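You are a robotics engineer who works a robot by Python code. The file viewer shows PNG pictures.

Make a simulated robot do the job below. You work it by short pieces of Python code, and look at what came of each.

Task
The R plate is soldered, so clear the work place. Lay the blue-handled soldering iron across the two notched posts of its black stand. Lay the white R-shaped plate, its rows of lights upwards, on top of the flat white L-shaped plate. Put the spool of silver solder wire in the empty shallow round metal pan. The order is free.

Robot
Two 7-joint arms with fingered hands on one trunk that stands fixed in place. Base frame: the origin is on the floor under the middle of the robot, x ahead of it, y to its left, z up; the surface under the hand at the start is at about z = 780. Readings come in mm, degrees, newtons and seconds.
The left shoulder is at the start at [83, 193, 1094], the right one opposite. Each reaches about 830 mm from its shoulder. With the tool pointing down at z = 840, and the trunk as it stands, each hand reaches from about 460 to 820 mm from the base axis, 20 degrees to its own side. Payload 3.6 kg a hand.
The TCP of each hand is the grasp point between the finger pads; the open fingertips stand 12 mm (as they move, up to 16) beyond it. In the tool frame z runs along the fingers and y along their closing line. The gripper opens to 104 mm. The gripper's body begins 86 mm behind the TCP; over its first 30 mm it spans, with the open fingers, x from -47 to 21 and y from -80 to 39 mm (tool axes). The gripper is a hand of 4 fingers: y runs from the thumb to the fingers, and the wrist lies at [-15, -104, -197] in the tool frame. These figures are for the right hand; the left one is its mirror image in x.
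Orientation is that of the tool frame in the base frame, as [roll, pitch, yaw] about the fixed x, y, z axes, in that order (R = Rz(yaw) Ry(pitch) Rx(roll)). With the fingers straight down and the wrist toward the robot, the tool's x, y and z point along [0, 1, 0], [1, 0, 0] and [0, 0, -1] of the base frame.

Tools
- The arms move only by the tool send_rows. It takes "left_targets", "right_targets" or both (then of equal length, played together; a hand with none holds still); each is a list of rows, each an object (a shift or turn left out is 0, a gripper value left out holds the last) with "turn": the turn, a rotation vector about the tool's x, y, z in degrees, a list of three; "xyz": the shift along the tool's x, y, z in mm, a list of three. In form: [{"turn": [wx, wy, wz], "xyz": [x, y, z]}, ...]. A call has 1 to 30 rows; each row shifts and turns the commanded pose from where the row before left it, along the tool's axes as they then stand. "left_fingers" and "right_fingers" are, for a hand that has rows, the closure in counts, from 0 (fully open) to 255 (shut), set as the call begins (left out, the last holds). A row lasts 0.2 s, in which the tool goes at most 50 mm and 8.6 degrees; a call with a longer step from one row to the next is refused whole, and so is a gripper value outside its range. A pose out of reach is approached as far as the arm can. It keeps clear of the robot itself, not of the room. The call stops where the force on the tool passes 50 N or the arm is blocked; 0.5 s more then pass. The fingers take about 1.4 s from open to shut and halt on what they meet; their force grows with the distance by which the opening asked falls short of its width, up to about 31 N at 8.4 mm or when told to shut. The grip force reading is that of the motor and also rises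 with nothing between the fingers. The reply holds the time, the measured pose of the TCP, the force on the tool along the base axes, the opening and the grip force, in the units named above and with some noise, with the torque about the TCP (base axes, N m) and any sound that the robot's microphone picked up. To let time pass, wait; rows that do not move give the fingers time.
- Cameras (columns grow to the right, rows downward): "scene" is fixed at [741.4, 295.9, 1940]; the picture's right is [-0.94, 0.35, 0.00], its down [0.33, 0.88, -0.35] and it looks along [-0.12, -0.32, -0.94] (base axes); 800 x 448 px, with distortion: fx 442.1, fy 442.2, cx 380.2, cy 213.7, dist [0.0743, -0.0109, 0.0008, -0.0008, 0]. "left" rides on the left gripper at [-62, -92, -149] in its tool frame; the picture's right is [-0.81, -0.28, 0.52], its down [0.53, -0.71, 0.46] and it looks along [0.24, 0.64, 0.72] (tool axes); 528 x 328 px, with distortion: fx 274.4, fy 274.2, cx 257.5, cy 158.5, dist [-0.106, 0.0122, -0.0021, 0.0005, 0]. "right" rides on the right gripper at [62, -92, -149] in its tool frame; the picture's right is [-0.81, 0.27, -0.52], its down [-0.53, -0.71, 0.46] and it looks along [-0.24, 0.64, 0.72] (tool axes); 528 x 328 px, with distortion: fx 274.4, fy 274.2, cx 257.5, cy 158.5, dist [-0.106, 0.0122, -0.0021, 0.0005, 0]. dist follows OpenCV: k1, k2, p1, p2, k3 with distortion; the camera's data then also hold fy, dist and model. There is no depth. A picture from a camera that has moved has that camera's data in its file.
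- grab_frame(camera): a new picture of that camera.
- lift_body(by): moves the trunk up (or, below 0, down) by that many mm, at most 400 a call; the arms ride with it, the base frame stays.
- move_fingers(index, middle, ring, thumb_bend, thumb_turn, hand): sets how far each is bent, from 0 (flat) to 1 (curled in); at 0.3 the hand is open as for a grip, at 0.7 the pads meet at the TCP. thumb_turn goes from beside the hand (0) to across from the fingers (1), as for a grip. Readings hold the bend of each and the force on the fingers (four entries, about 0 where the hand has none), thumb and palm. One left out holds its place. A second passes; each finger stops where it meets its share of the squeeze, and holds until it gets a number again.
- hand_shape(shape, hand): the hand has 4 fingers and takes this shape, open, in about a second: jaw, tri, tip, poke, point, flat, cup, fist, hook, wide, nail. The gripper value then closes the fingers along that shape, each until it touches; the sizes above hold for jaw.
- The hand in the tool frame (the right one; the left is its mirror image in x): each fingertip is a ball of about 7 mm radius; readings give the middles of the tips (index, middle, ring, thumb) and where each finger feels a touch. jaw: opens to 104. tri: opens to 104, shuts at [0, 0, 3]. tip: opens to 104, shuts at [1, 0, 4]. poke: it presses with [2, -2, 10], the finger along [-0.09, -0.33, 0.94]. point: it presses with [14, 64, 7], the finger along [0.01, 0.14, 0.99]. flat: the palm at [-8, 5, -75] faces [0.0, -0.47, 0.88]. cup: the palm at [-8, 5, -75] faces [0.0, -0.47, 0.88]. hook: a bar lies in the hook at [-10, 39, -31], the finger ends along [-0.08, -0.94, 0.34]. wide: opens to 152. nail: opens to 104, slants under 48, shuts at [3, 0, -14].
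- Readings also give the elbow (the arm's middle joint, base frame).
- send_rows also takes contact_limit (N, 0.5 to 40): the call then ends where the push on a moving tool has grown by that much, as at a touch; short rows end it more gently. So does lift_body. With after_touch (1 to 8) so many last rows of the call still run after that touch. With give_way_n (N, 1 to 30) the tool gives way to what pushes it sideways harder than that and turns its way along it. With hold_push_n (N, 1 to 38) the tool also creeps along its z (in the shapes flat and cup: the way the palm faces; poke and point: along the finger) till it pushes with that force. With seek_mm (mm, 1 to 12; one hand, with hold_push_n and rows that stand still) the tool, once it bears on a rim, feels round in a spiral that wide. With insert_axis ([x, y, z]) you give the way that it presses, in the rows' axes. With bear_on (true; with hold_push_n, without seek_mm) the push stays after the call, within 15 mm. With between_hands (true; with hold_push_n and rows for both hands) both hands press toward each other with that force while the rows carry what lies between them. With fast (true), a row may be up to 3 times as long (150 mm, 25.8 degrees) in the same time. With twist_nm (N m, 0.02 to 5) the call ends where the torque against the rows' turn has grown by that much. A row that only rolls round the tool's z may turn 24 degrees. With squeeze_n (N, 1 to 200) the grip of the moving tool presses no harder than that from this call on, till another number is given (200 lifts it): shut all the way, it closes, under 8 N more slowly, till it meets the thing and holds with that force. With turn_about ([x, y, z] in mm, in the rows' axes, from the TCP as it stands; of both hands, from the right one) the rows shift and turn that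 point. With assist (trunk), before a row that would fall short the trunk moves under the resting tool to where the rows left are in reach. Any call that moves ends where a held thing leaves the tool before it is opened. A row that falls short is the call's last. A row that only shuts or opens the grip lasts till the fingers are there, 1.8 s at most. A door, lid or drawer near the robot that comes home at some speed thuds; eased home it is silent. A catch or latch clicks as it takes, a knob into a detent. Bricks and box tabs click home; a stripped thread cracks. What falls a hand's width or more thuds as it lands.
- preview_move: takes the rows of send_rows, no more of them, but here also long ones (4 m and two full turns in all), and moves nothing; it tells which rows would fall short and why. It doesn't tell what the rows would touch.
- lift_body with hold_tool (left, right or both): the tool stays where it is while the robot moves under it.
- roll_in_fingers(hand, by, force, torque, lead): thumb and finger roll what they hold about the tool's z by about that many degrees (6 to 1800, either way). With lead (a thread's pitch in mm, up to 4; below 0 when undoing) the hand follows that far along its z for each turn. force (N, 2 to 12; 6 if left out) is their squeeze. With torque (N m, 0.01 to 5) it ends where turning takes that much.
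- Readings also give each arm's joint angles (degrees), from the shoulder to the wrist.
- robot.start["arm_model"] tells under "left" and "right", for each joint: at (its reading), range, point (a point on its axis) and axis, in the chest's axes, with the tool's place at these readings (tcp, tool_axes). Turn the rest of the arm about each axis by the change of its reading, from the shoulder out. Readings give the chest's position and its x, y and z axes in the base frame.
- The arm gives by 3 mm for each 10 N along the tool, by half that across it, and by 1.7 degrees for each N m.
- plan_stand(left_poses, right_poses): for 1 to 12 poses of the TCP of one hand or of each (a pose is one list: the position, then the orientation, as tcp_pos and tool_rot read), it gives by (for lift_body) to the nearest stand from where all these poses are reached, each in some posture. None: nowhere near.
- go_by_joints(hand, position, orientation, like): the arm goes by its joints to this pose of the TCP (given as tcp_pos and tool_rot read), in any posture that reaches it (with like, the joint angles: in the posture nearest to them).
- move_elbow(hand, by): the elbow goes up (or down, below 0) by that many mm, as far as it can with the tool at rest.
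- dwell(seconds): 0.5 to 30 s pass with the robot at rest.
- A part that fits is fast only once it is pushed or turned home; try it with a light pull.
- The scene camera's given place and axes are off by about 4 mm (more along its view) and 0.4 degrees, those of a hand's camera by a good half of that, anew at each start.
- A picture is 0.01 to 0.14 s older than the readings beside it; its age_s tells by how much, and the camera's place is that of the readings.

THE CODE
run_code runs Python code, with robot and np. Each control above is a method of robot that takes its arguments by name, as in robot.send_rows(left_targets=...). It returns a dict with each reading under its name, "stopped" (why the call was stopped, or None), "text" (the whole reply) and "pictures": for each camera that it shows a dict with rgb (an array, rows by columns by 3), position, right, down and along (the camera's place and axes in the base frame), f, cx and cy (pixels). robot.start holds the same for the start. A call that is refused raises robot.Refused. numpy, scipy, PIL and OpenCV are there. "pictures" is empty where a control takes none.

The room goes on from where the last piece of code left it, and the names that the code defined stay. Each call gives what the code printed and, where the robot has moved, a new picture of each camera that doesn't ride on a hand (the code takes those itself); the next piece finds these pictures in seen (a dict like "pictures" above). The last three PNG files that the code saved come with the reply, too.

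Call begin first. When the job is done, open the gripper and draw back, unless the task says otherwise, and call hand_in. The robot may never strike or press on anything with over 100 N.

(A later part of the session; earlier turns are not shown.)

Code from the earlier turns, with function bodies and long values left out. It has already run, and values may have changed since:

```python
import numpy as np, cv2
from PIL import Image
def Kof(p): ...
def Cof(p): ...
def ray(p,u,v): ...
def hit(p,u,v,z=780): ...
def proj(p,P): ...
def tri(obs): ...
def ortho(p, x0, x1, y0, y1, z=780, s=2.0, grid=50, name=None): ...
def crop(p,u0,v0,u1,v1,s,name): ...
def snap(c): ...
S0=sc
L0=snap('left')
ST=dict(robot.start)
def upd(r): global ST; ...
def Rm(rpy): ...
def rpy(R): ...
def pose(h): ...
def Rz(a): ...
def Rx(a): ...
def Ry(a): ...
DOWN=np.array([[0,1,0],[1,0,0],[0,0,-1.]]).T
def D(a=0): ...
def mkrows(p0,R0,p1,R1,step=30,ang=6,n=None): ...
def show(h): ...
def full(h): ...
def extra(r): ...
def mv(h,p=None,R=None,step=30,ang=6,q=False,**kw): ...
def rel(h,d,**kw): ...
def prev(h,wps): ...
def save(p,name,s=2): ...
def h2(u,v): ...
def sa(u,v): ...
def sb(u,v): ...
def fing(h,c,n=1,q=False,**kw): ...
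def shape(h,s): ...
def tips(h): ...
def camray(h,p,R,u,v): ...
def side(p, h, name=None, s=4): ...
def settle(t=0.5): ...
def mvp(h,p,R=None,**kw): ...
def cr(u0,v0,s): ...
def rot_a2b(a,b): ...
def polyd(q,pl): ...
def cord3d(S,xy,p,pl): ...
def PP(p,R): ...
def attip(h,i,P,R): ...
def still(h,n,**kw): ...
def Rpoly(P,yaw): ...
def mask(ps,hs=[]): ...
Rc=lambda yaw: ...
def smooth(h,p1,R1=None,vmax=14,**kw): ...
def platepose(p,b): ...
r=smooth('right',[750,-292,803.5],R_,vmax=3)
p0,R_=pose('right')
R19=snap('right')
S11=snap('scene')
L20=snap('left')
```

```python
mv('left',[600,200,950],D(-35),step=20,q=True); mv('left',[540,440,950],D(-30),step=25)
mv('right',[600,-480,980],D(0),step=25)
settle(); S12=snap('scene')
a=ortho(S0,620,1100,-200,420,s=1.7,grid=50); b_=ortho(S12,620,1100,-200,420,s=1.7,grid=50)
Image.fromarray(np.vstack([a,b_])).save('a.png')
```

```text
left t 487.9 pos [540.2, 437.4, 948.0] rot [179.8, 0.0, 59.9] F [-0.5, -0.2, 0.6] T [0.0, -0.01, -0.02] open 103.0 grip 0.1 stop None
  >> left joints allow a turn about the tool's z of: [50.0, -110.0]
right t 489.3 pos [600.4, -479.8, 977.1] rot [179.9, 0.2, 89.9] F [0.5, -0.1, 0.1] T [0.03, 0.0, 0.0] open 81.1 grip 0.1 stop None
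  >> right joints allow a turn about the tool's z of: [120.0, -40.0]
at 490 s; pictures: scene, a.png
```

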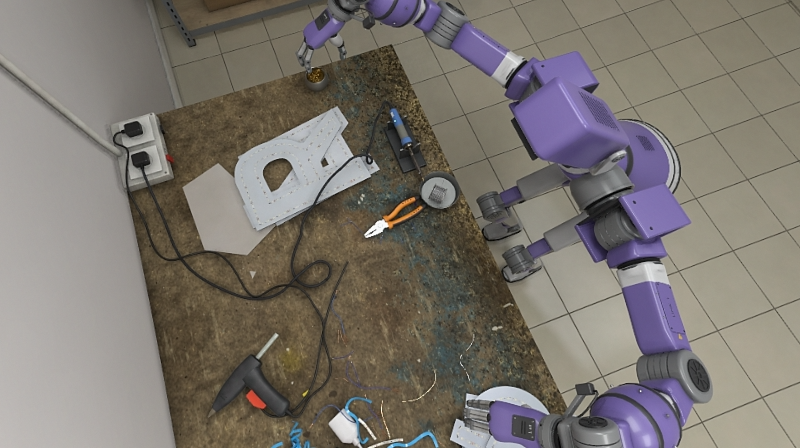

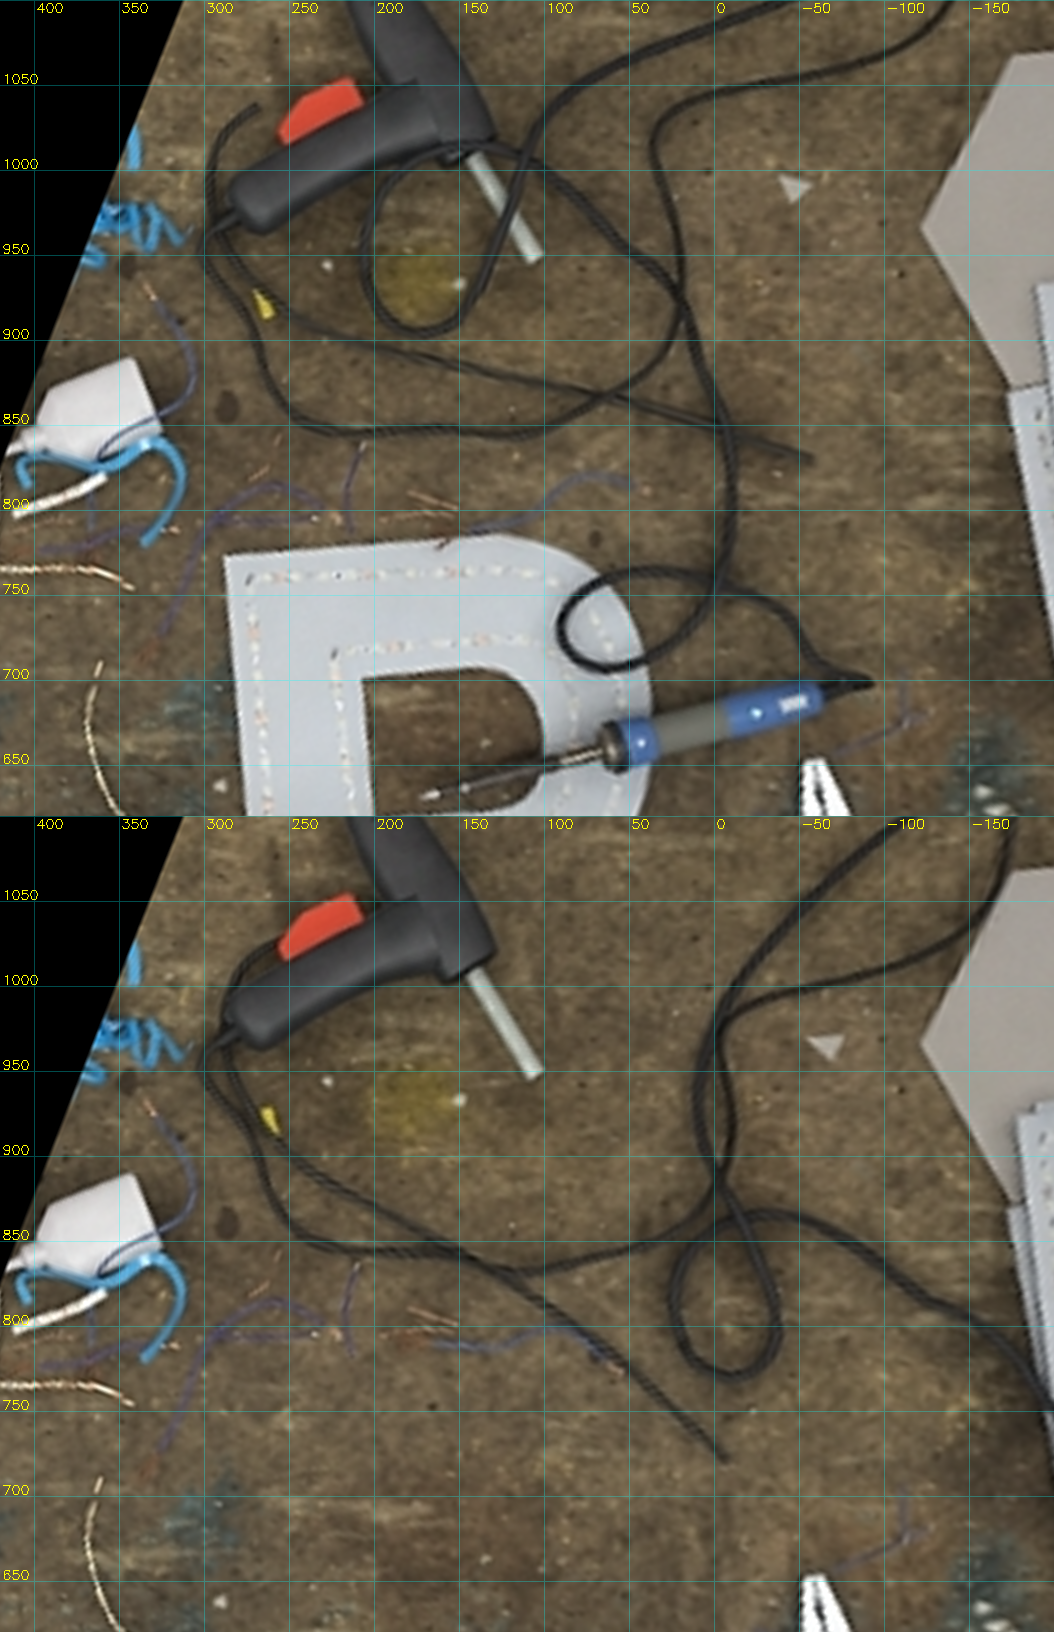

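```python
shape('left','poke'); settle(1.5); full('left')
Rp=Rz(-15)@Ry(-25)@DOWN
r=prev('left',[(attip('left',0,[730,33,860],Rp),Rp),(attip('left',0,[730,33,786],Rp),Rp),(attip('left',0,[805,-15,787],Rp),Rp)])
if 'every row is in reach' in r['text']:
    mv('left',attip('left',0,[690,100,900],Rp),Rp,step=25,q=True); settle()
    L21=snap('left'); ortho(L21,680,950,-120,200,z=782,s=3.5,grid=20,name='a.png')
    mvp('left',attip('left',0,[728,33,805],Rp),Rp,step=12)
    mvp('left',attip('left',0,[728,33,780],Rp),Rp,step=2,contact_limit=2); print(tips('left')[0],ST['left_finger forces'])
    save(snap('left'),'l1.png')
```

```text
left t 491.4 pos [540.8, 437.6, 949.6] rot [179.8, -0.1, 59.9] F [-0.8, 0.4, 0.5] T [0.03, 0.03, 0.03] open 0.0 grip 0.1 stop None
    {'shape': 'poke', 'bend': [0.68, 0.92, 0.92, 1.0, 0.93], 'finger forces': [0.0, 0.1, 0.0, 0.1, 0.0, 0.0], 'fingertips': [[-1.8, 4.6, 3.9], [8.7, -3.9, -44.6], [25.0, -6.7, -49.4], [-10.8, -0.3, -37.4]], 'joint angles': [142.2, 75.6, -70.7, 79.1, 102.8, -87.5, -22.9], 'elbow': [211.3, 487.8, 997.3]}
left t 492.9 pos [540.8, 437.6, 949.5] rot [179.8, -0.1, 59.9] F [0.2, -0.5, -0.3] T [0.01, 0.01, 0.0] open 0.0 grip 0.2 stop None
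    {'shape': 'poke', 'bend': [0.71, 0.93, 0.95, 1.0, 1.0], 'finger forces': [0.0, 0.0, 0.0, 0.0, 0.0, 0.0], 'fingertips': [[-1.8, 0.3, 2.7], [8.9, -4.2, -48.0], [24.2, -6.6, -55.5], [-6.1, -3.1, -41.0]], 'joint angles': [142.2, 75.6, -70.8, 79.1, 102.8, -87.5, -22.9], 'elbow': [211.3, 487.8, 997.3]}
every row is in reach
left fingertips at the last pose, as now bent (base frame): [[804.0, -13.0, 786.0], [783.0, 4.0, 830.0], [781.0, 21.0, 836.0], [782.0, -12.0, 825.0]]
left t 500.5 pos [726.2, 34.9, 806.2] rot [154.8, 0.2, 74.8] F [-0.4, 0.0, -0.6] T [0.0, 0.01, -0.01] open 0.0 grip 0.0 stop None
STOP stopped in row 12 (left hand): the force on the tool changed by as much as was asked; the commanded pose now lies on the row's line, as far along as the tool got
  >> left joints allow a turn about the tool's z of: [30.0, -120.0] | stopped in row 12 (left hand): the force on the tool changed by as much as was asked; the commanded pose now lies on the row's line, as far along as the tool got
left t 504.3 pos [726.0, 34.7, 788.3] rot [154.9, -0.2, 74.6] F [-0.3, -0.3, 0.4] T [-0.02, -0.01, 0.02] open 0.0 grip 0.0 stop None
[727.3  32.1 786.1] [0.8, 0.0, 0.1, 0.0, 0.0, 0.0]
at 504 s; pictures: scene, a.png, l1.png
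```

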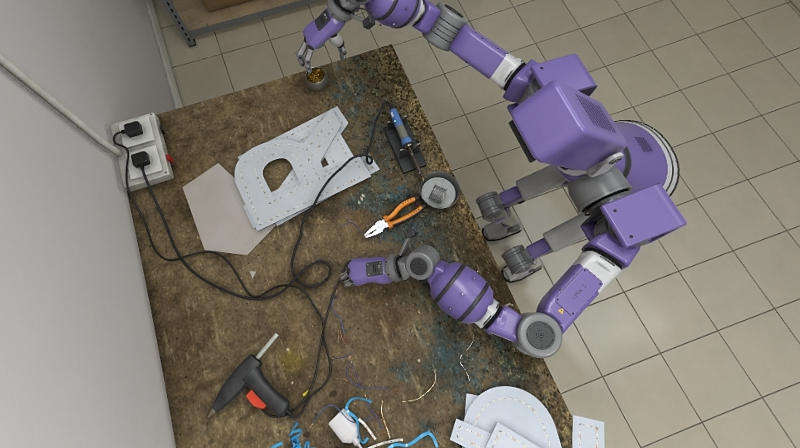

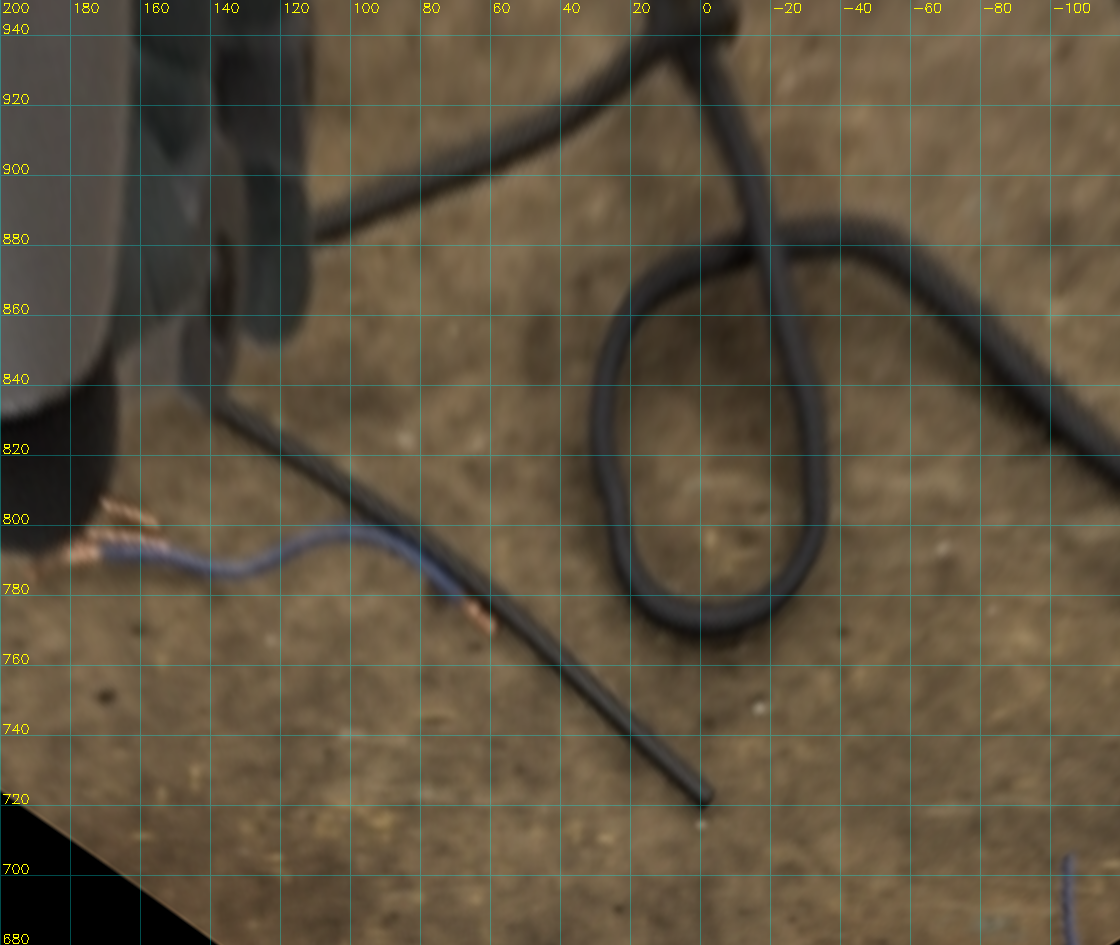

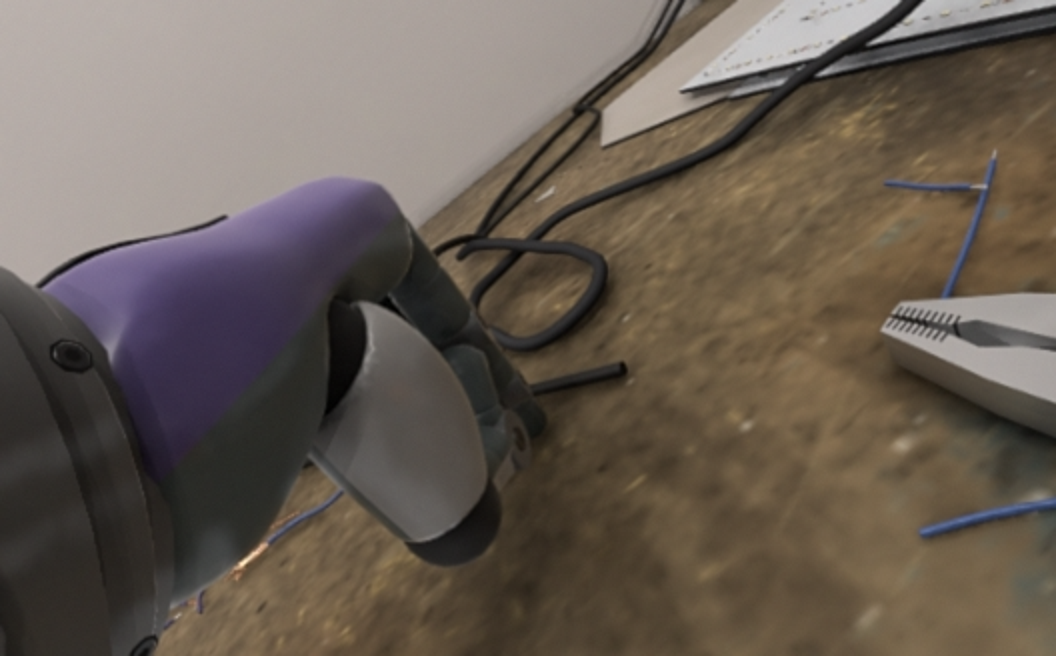

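```python
ims=[]
for P in [[762,10,786.8],[792,-8,786.8]]:
    r=mvp('left',attip('left',0,P,Rp),Rp,step=4,contact_limit=3); print(tips('left')[0],ST['left_finger forces'])
    s=snap('scene'); ims.append(ortho(s,380,1080,-450,320,s=1.1))
    if r['stopped']: break
Image.fromarray(np.hstack(ims)).save('a.png'); save(snap('left'),'l1.png')
```

```text
left t 507.9 pos [760.1, 15.0, 787.4] rot [155.2, -0.2, 75.5] F [0.0, -0.5, 0.1] T [0.0, 0.01, -0.01] open 0.0 grip 0.1 stop None
[760.3  12.5 784.5] [0.4, 0.0, 0.0, 0.0, 0.0, 0.0]
left t 511.5 pos [794.0, -7.4, 793.2] rot [154.9, 0.2, 75.1] F [-1.1, 0.6, -0.2] T [0.01, 0.03, -0.01] open 0.0 grip 0.1 stop None
[793.8  -9.8 790.2] [0.0, 0.1, 0.0, 0.0, 0.0, 0.1]
at 512 s; pictures: scene, a.png, l1.png
```

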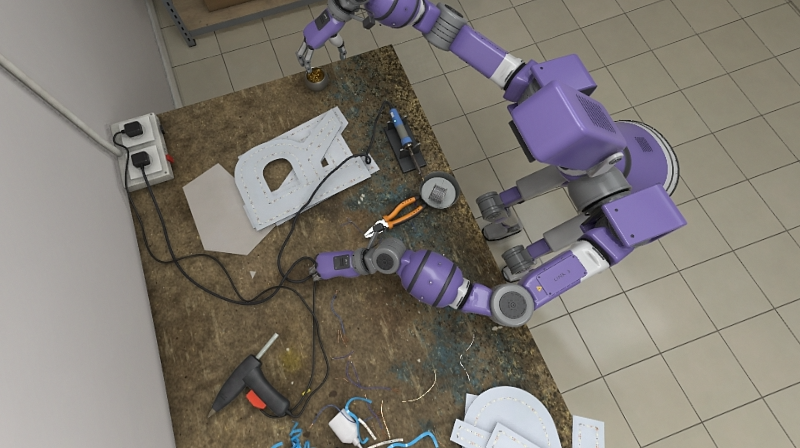

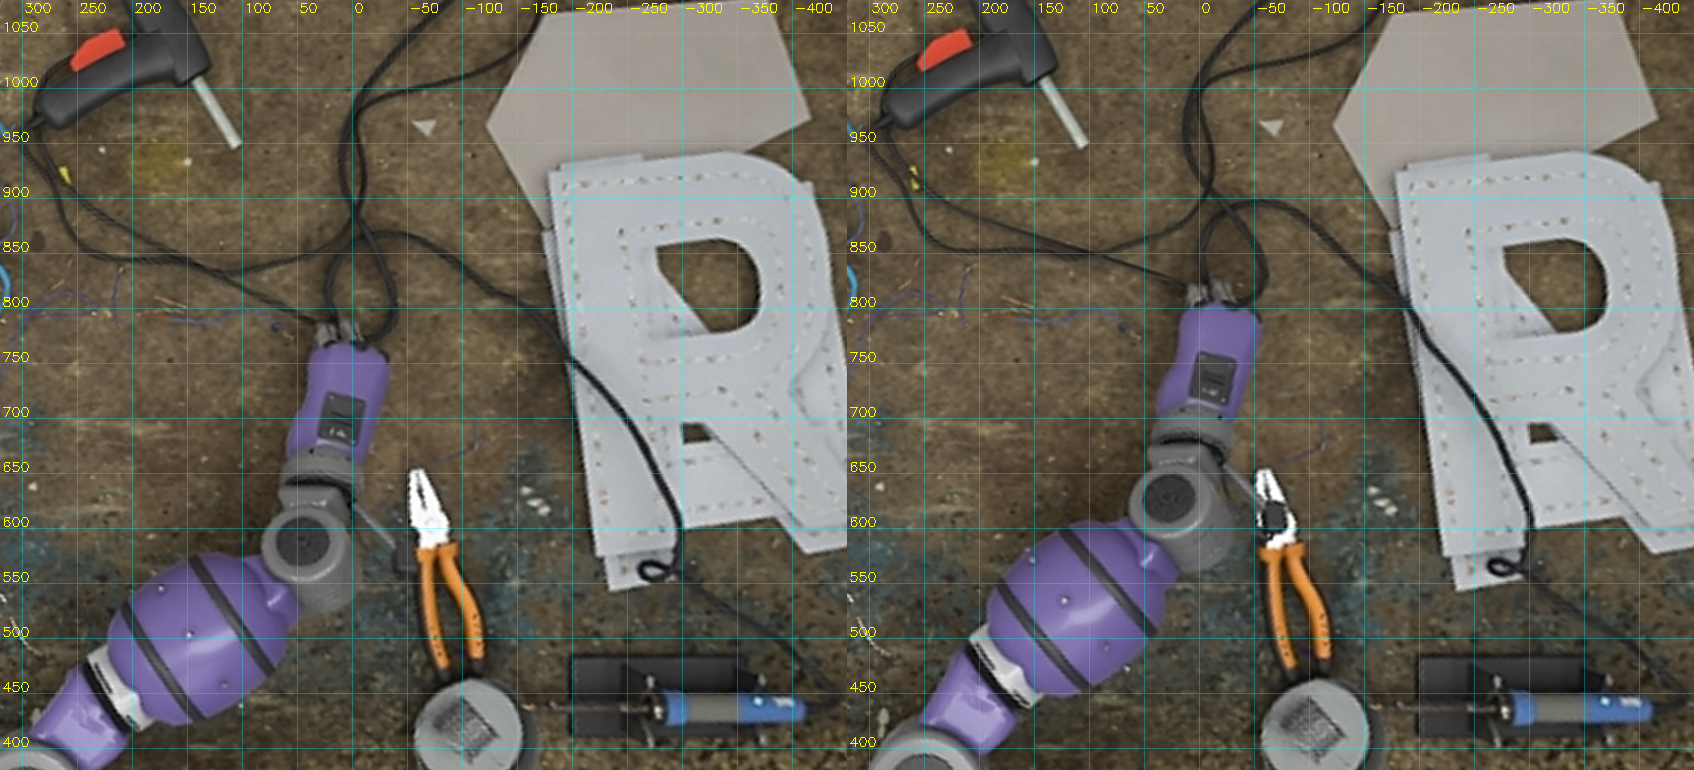

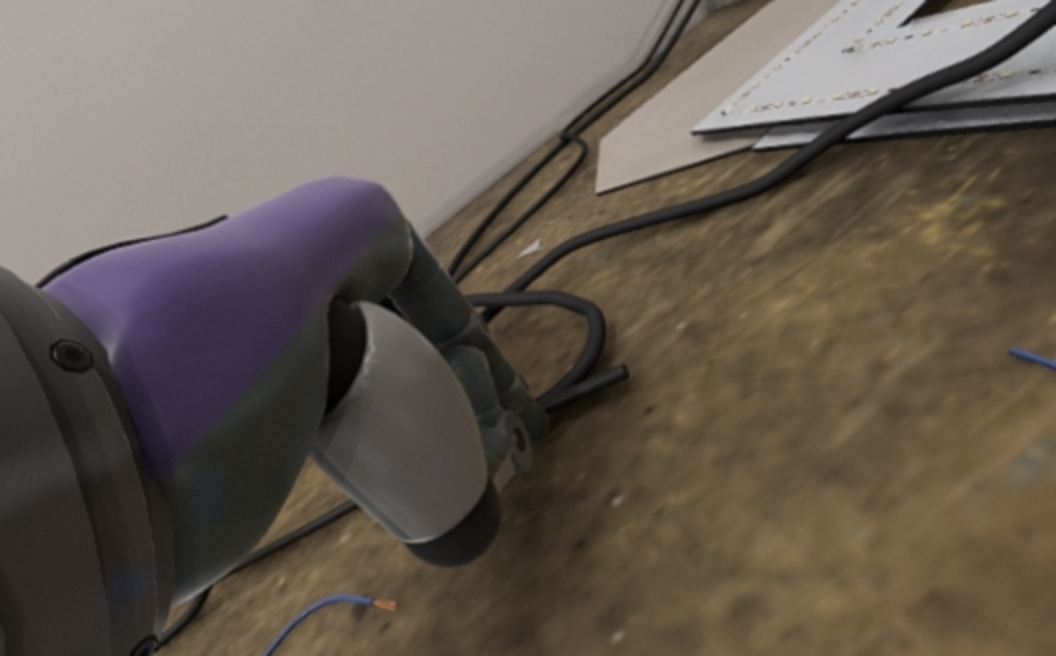

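```python
mvp('left',attip('left',0,[778,0,798],Rp),Rp,step=4); mvp('left',attip('left',0,[760,88,805],Rp),Rp,step=12)
mvp('left',attip('left',0,[762,88,780],Rp),Rp,step=2,contact_limit=2); print(tips('left')[0],ST['left_finger forces'])
p0,R_=pose('left'); rows=mkrows(p0,R_,p0+[42,-6,0],R_,step=3)
r=upd(robot.send_rows(left_targets=rows,contact_limit=3)); extra(r); print(tips('left')[0],ST['left_finger forces'])
rel('left',[-12,0,8],step=4); mv('left',attip('left',0,[700,190,900],Rp),Rp,step=20); settle()
L22=snap('left'); save(L22,'l1.png')
a=ortho(L0,720,950,-100,230,z=782,s=3,grid=50); b_=ortho(L22,720,950,-100,230,z=782,s=3,grid=50)
Image.fromarray(np.vstack([a,b_])).save('a.png')
```

```text
left t 514.2 pos [778.0, 3.4, 801.5] rot [154.9, 0.3, 75.0] F [-0.9, 0.0, 0.3] T [0.01, 0.04, -0.02] open 0.0 grip 0.1 stop None
left t 517.2 pos [758.0, 91.6, 808.5] rot [155.2, -0.4, 74.6] F [-0.3, 0.6, 0.3] T [0.01, -0.02, 0.0] open 0.0 grip 0.0 stop None
STOP stopped in row 13 (left hand): the force on the tool changed by as much as was asked; the commanded pose now lies on the row's line, as far along as the tool got
  >> left joints allow a turn about the tool's z of: [20.0, -110.0] | stopped in row 13 (left hand): the force on the tool changed by as much as was asked; the commanded pose now lies on the row's line, as far along as the tool got
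left t 521.3 pos [762.0, 93.1, 788.8] rot [155.4, 0.0, 75.0] F [0.1, 0.5, 0.7] T [0.02, 0.02, 0.02] open 0.0 grip 0.0 stop None
[763.   91.2 786.1] [0.9, 0.0, 0.1, 0.0, 0.1, 0.1]
  >> left joints allow a turn about the tool's z of: [10.0, -90.0]
[801.7  82.  784.7] [2.1, 0.1, 0.0, 0.1, 0.0, 0.1]
left t 525.9 pos [792.4, 85.3, 796.1] rot [155.2, 0.2, 74.8] F [0.3, -0.2, 0.6] T [0.02, -0.02, 0.02] open 0.0 grip 0.0 stop None
  >> left joints allow a turn about the tool's z of: [20.0, -90.0]
left t 528.2 pos [700.0, 192.5, 903.2] rot [154.9, -0.1, 75.2] F [-0.4, -0.1, 0.3] T [0.0, -0.01, 0.01] open 0.0 grip 0.0 stop None
  >> left joints allow a turn about the tool's z of: [110.0, -160.0]
at 529 s; pictures: scene, l1.png, a.png
```

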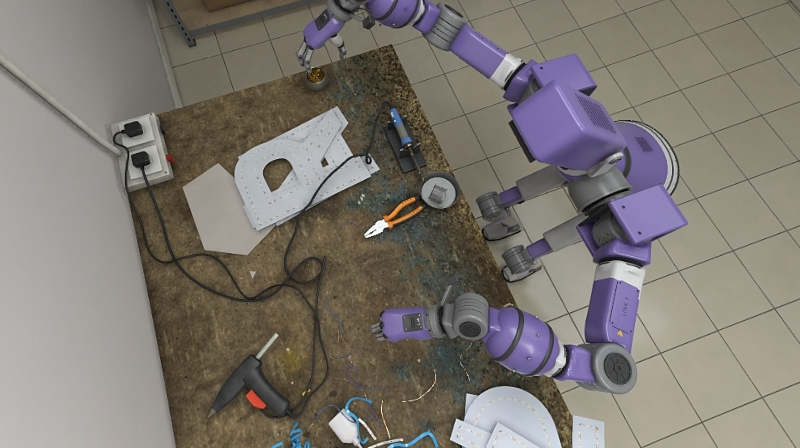

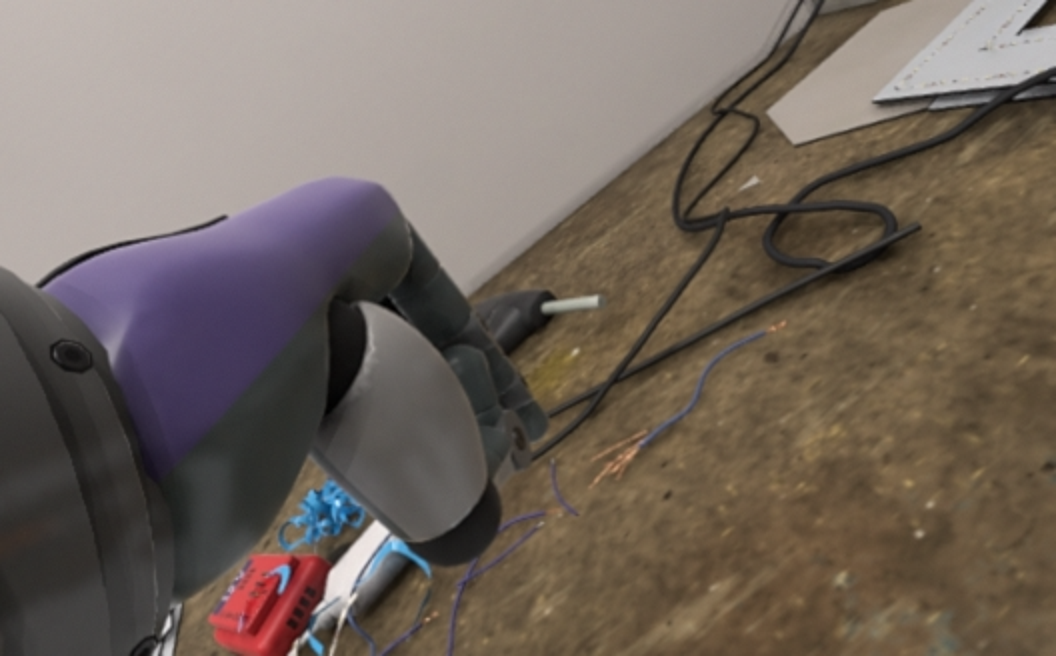

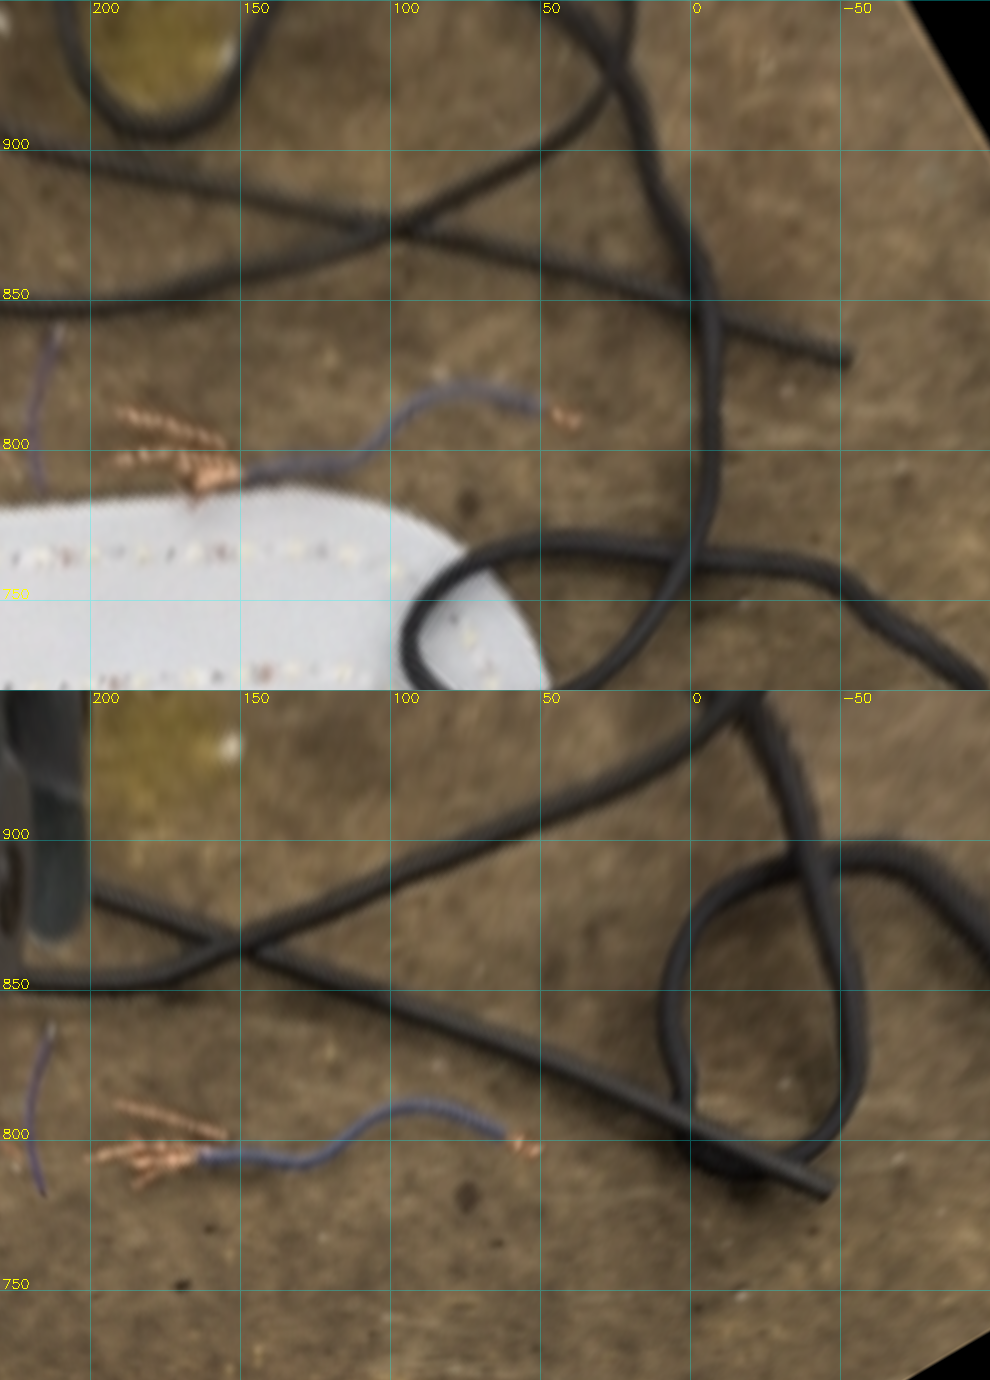

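```python
r=prev('left',[(attip('left',0,[803,33,810],Rp),Rp),(attip('left',0,[803,33,787],Rp),Rp),(attip('left',0,[838,26,787],Rp),Rp)])
if 'every row is in reach' in r['text']:
    mvp('left',attip('left',0,[800,33,808],Rp),Rp,step=15)
    mvp('left',attip('left',0,[802,33,780],Rp),Rp,step=2,contact_limit=2); print(tips('left')[0],ST['left_finger forces'])
    p0,R_=pose('left'); rows=mkrows(p0,R_,p0+[36,-6,1.5],R_,step=3)
    r=upd(robot.send_rows(left_targets=rows,contact_limit=3)); extra(r); print(tips('left')[0],ST['left_finger forces'])
    rel('left',[-12,0,10],step=4); mv('left',attip('left',0,[700,190,900],Rp),Rp,step=20); settle()
    L22=snap('left'); save(L22,'l1.png')
    s=snap('scene'); a=ortho(S0,720,1080,-200,330,z=782,s=2,grid=50); b_=ortho(s,720,1080,-200,330,z=782,s=2,grid=50)
    Image.fromarray(np.vstack([a,b_])).save('a.png')
```

```text
every row is in reach
left fingertips at the last pose, as now bent (base frame): [[838.0, 25.0, 788.0], [817.0, 42.0, 831.0], [815.0, 59.0, 837.0], [816.0, 27.0, 826.0]]
left t 532.9 pos [798.8, 33.1, 811.1] rot [154.9, 0.0, 75.1] F [0.4, -0.4, 0.4] T [-0.01, -0.01, -0.01] open 0.0 grip 0.1 stop None
STOP stopped in row 14 (left hand): the force on the tool changed by as much as was asked; the commanded pose now lies on the row's line, as far along as the tool got
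  >> left joints allow a turn about the tool's z of: [20.0, -80.0] | stopped in row 14 (left hand): the force on the tool changed by as much as was asked; the commanded pose now lies on the row's line, as far along as the tool got
left t 537.1 pos [801.2, 36.9, 787.8] rot [154.9, 0.0, 75.1] F [-0.5, 0.3, 0.6] T [0.02, -0.01, 0.02] open 0.0 grip 0.1 stop None
[801.7  34.7 785.4] [0.6, 0.1, 0.0, 0.0, 0.0, 0.0]
  >> left joints allow a turn about the tool's z of: [10.0, -60.0]
[837.4  29.8 788.2] [0.0, 0.1, 0.0, 0.0, 0.0, 0.0]
left t 541.5 pos [825.2, 30.8, 798.8] rot [154.9, 0.0, 75.1] F [-0.1, 0.2, -0.5] T [0.03, -0.02, 0.01] open 0.0 grip 0.0 stop None
  >> left joints allow a turn about the tool's z of: [10.0, -60.0]
left t 544.4 pos [702.6, 193.4, 904.1] rot [154.8, -0.1, 75.1] F [1.4, 0.2, -0.1] T [0.02, 0.02, -0.01] open 0.0 grip 0.0 stop None
  >> left joints allow a turn about the tool's z of: [100.0, -160.0]
at 545 s; pictures: scene, l1.png, a.png
```

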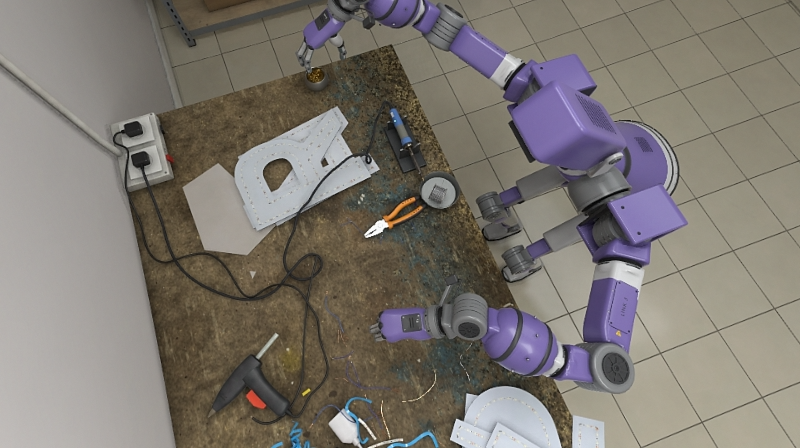

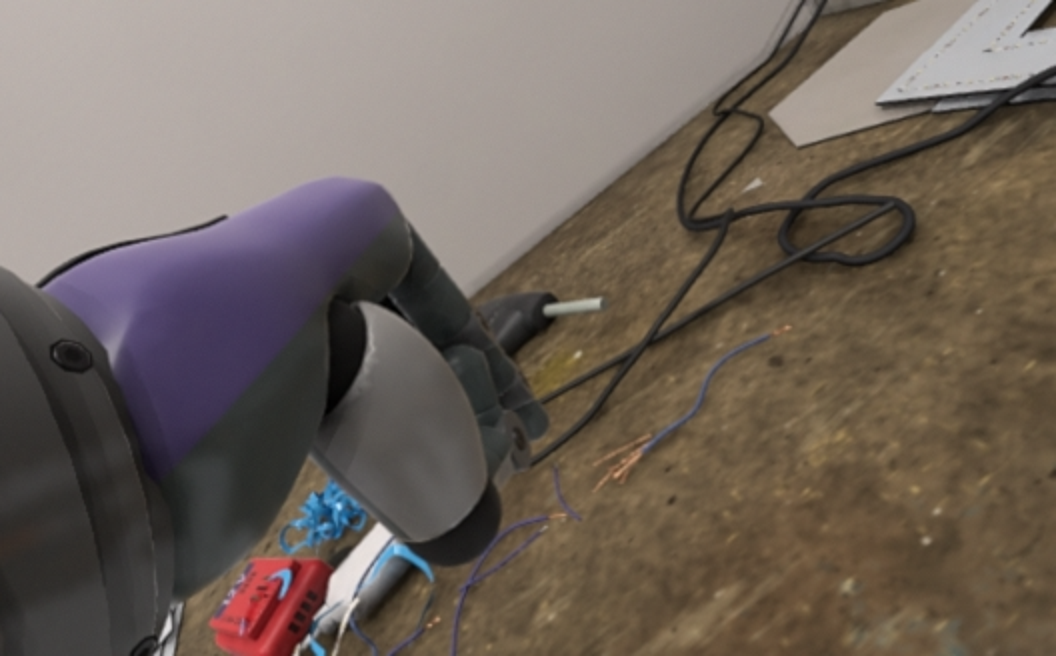

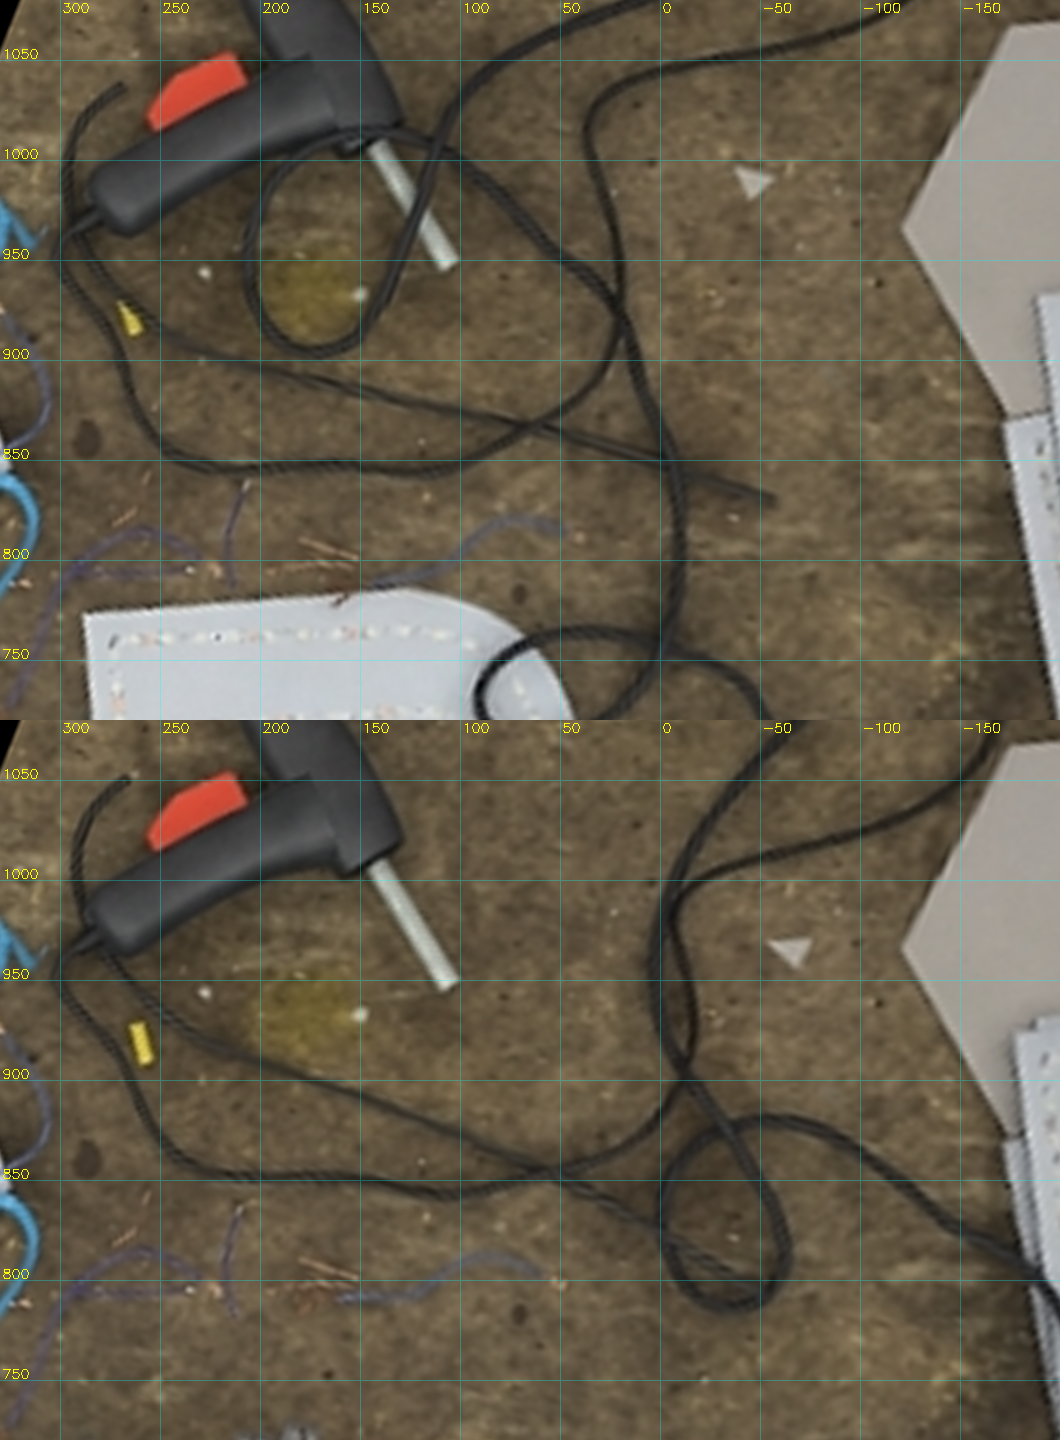

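```python
mv('left',[600,200,930],D(-40),step=20,q=True); shape('left','jaw'); shape('right','jaw')
r=upd(robot.lift_body(by=140,hold_tool='both')); extra(r); show('left'); show('right')
Rl=Rz(-60)@Ry(-15)@DOWN
mvp('left',[560,10,900],Rl,step=20); settle(2)
L23=snap('left'); save(L23,'l1.png')
mvp('right',[480,-400,960],D(0),step=20); R20=snap('right'); save(R20,'r1.png')
```

```text
left t 547.5 pos [600.9, 200.3, 932.4] rot [-179.7, -0.3, 49.7] F [0.4, -0.5, -0.5] T [0.02, -0.02, 0.02] open 97.1 grip 0.1 stop None
    {'shape': 'jaw', 'bend': [0.32, 0.33, 0.33, 0.33, 0.97], 'finger forces': [0.0, 0.0, 0.1, 0.0, 0.0, 0.0], 'fingertips': [[-5.1, 55.1, 3.9], [10.8, 55.1, 4.8], [26.5, 55.1, 0.4], [-0.5, -56.5, 2.4]], 'joint angles': [140.6, 53.5, -73.7, 91.7, 97.1, -77.8, 0.5], 'elbow': [316.2, 428.0, 1005.4]}
right t 548.7 pos [599.2, -481.5, 978.1] rot [180.0, 0.1, 89.9] F [0.9, 0.3, -0.6] T [0.0, 0.03, -0.04] open 95.4 grip 0.1 stop None
    {'shape': 'jaw', 'bend': [0.31, 0.3, 0.37, 0.35, 0.98], 'finger forces': [0.1, 0.0, 0.0, 0.0, 0.0, 0.0], 'fingertips': [[6.1, 58.7, 2.3], [-10.0, 59.5, 4.5], [-28.4, 49.8, 1.7], [-0.2, -59.0, 0.3]], 'joint angles': [135.1, 62.4, -50.3, 66.4, 72.6, -94.0, -1.5], 'elbow': [274.4, -457.7, 995.6]}
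left t 551.8 pos [600.6, 200.7, 932.3] rot [-179.7, -0.2, 49.7] F [-1.0, -0.1, 0.0] T [0.0, -0.01, 0.03] open 98.4 grip 0.0 stop None
right t 551.8 pos [599.2, -481.5, 977.7] rot [180.0, 0.1, 89.9] F [0.3, 0.4, 0.5] T [-0.02, 0.02, 0.02] open 95.6 grip 0.0 stop None
left t 556.2 pos [560.1, 8.6, 898.9] rot [165.1, 0.2, 30.2] F [-0.4, 0.8, -0.2] T [0.01, -0.02, 0.01] open 98.4 grip 0.0 stop None
right t 563.5 pos [480.3, -399.2, 960.8] rot [180.0, 0.1, 89.9] F [0.0, -0.2, -0.2] T [0.0, -0.02, 0.0] open 95.6 grip 0.1 stop None
at 564 s; pictures: scene, l1.png, r1.png
```

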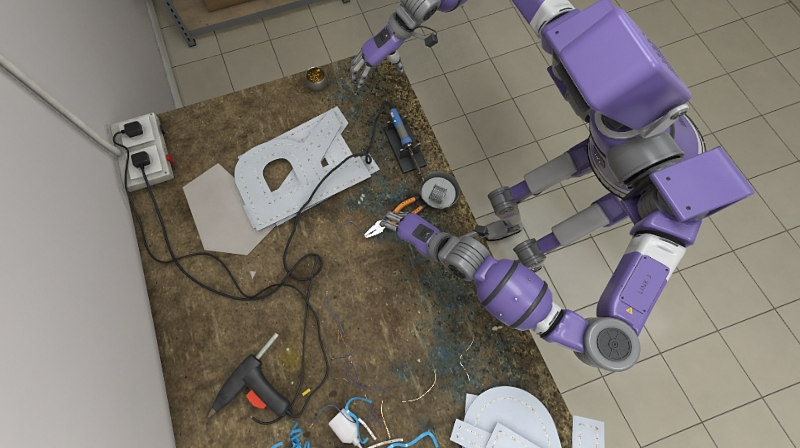

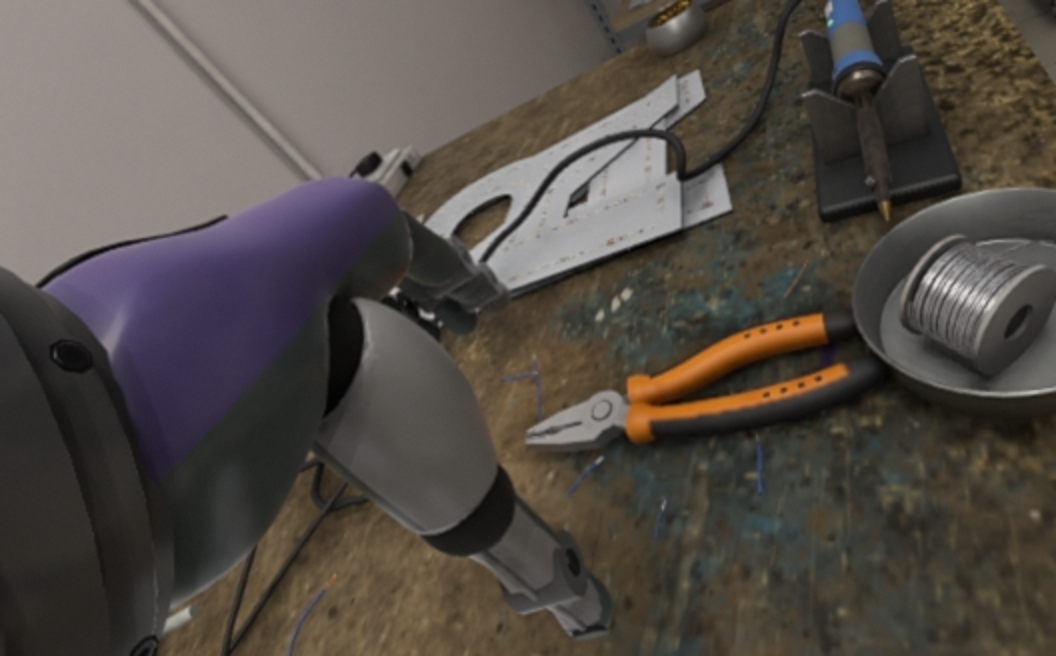

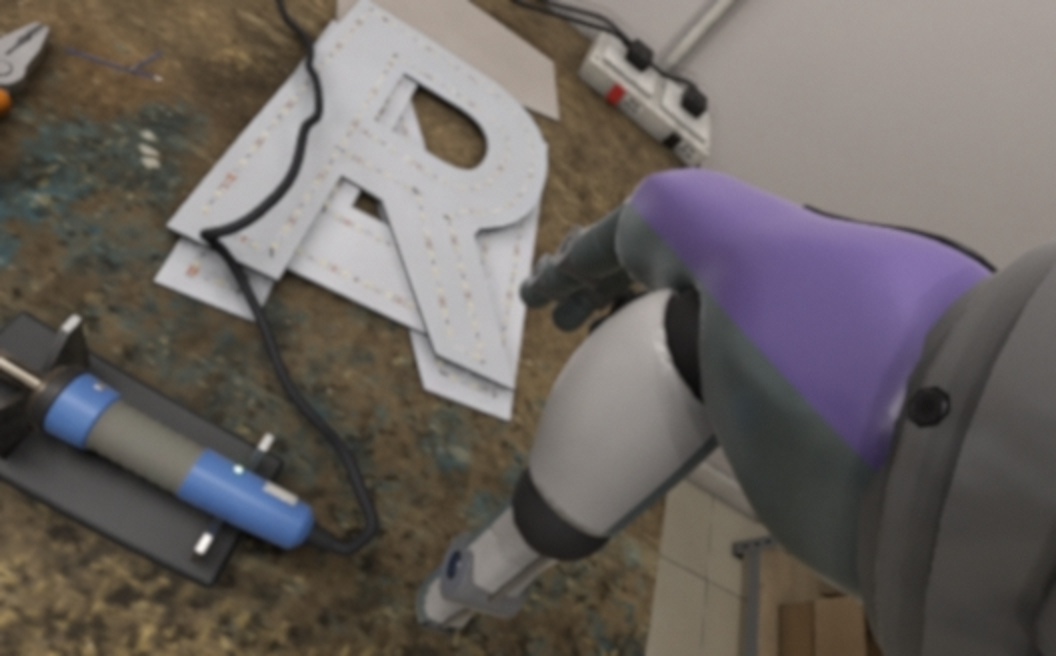

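```python
mv('left',[540,200,1000],D(-30),step=25,q=True); mv('left',[520,300,1010],D(0),step=25)
mv('right',[500,-450,1030],D(0),step=25)
settle(1); A_=snap('scene'); settle(10); B_=snap('scene')
Image.fromarray(np.hstack([ortho(A_,340,1000,-520,0,z=800,s=1.5),ortho(B_,340,1000,-520,0,z=800,s=1.5)])).save('a.png')
save(B_,'scene.png')
```

```text
left t 570.6 pos [520.8, 300.0, 1011.0] rot [179.8, 0.3, 90.1] F [-0.2, -0.6, 0.2] T [-0.04, 0.01, 0.03] open 98.4 grip 0.1 stop None
  >> left joints allow a turn about the tool's z of: [160.0, -150.0]
right t 572.1 pos [500.5, -448.5, 1030.1] rot [-179.9, -0.3, 90.0] F [-0.8, -0.6, 0.8] T [0.0, 0.01, 0.0] open 95.6 grip 0.0 stop None
  >> right joints allow a turn about the tool's z of: [70.0, -80.0]
at 585 s; pictures: scene, a.png, scene.png
```

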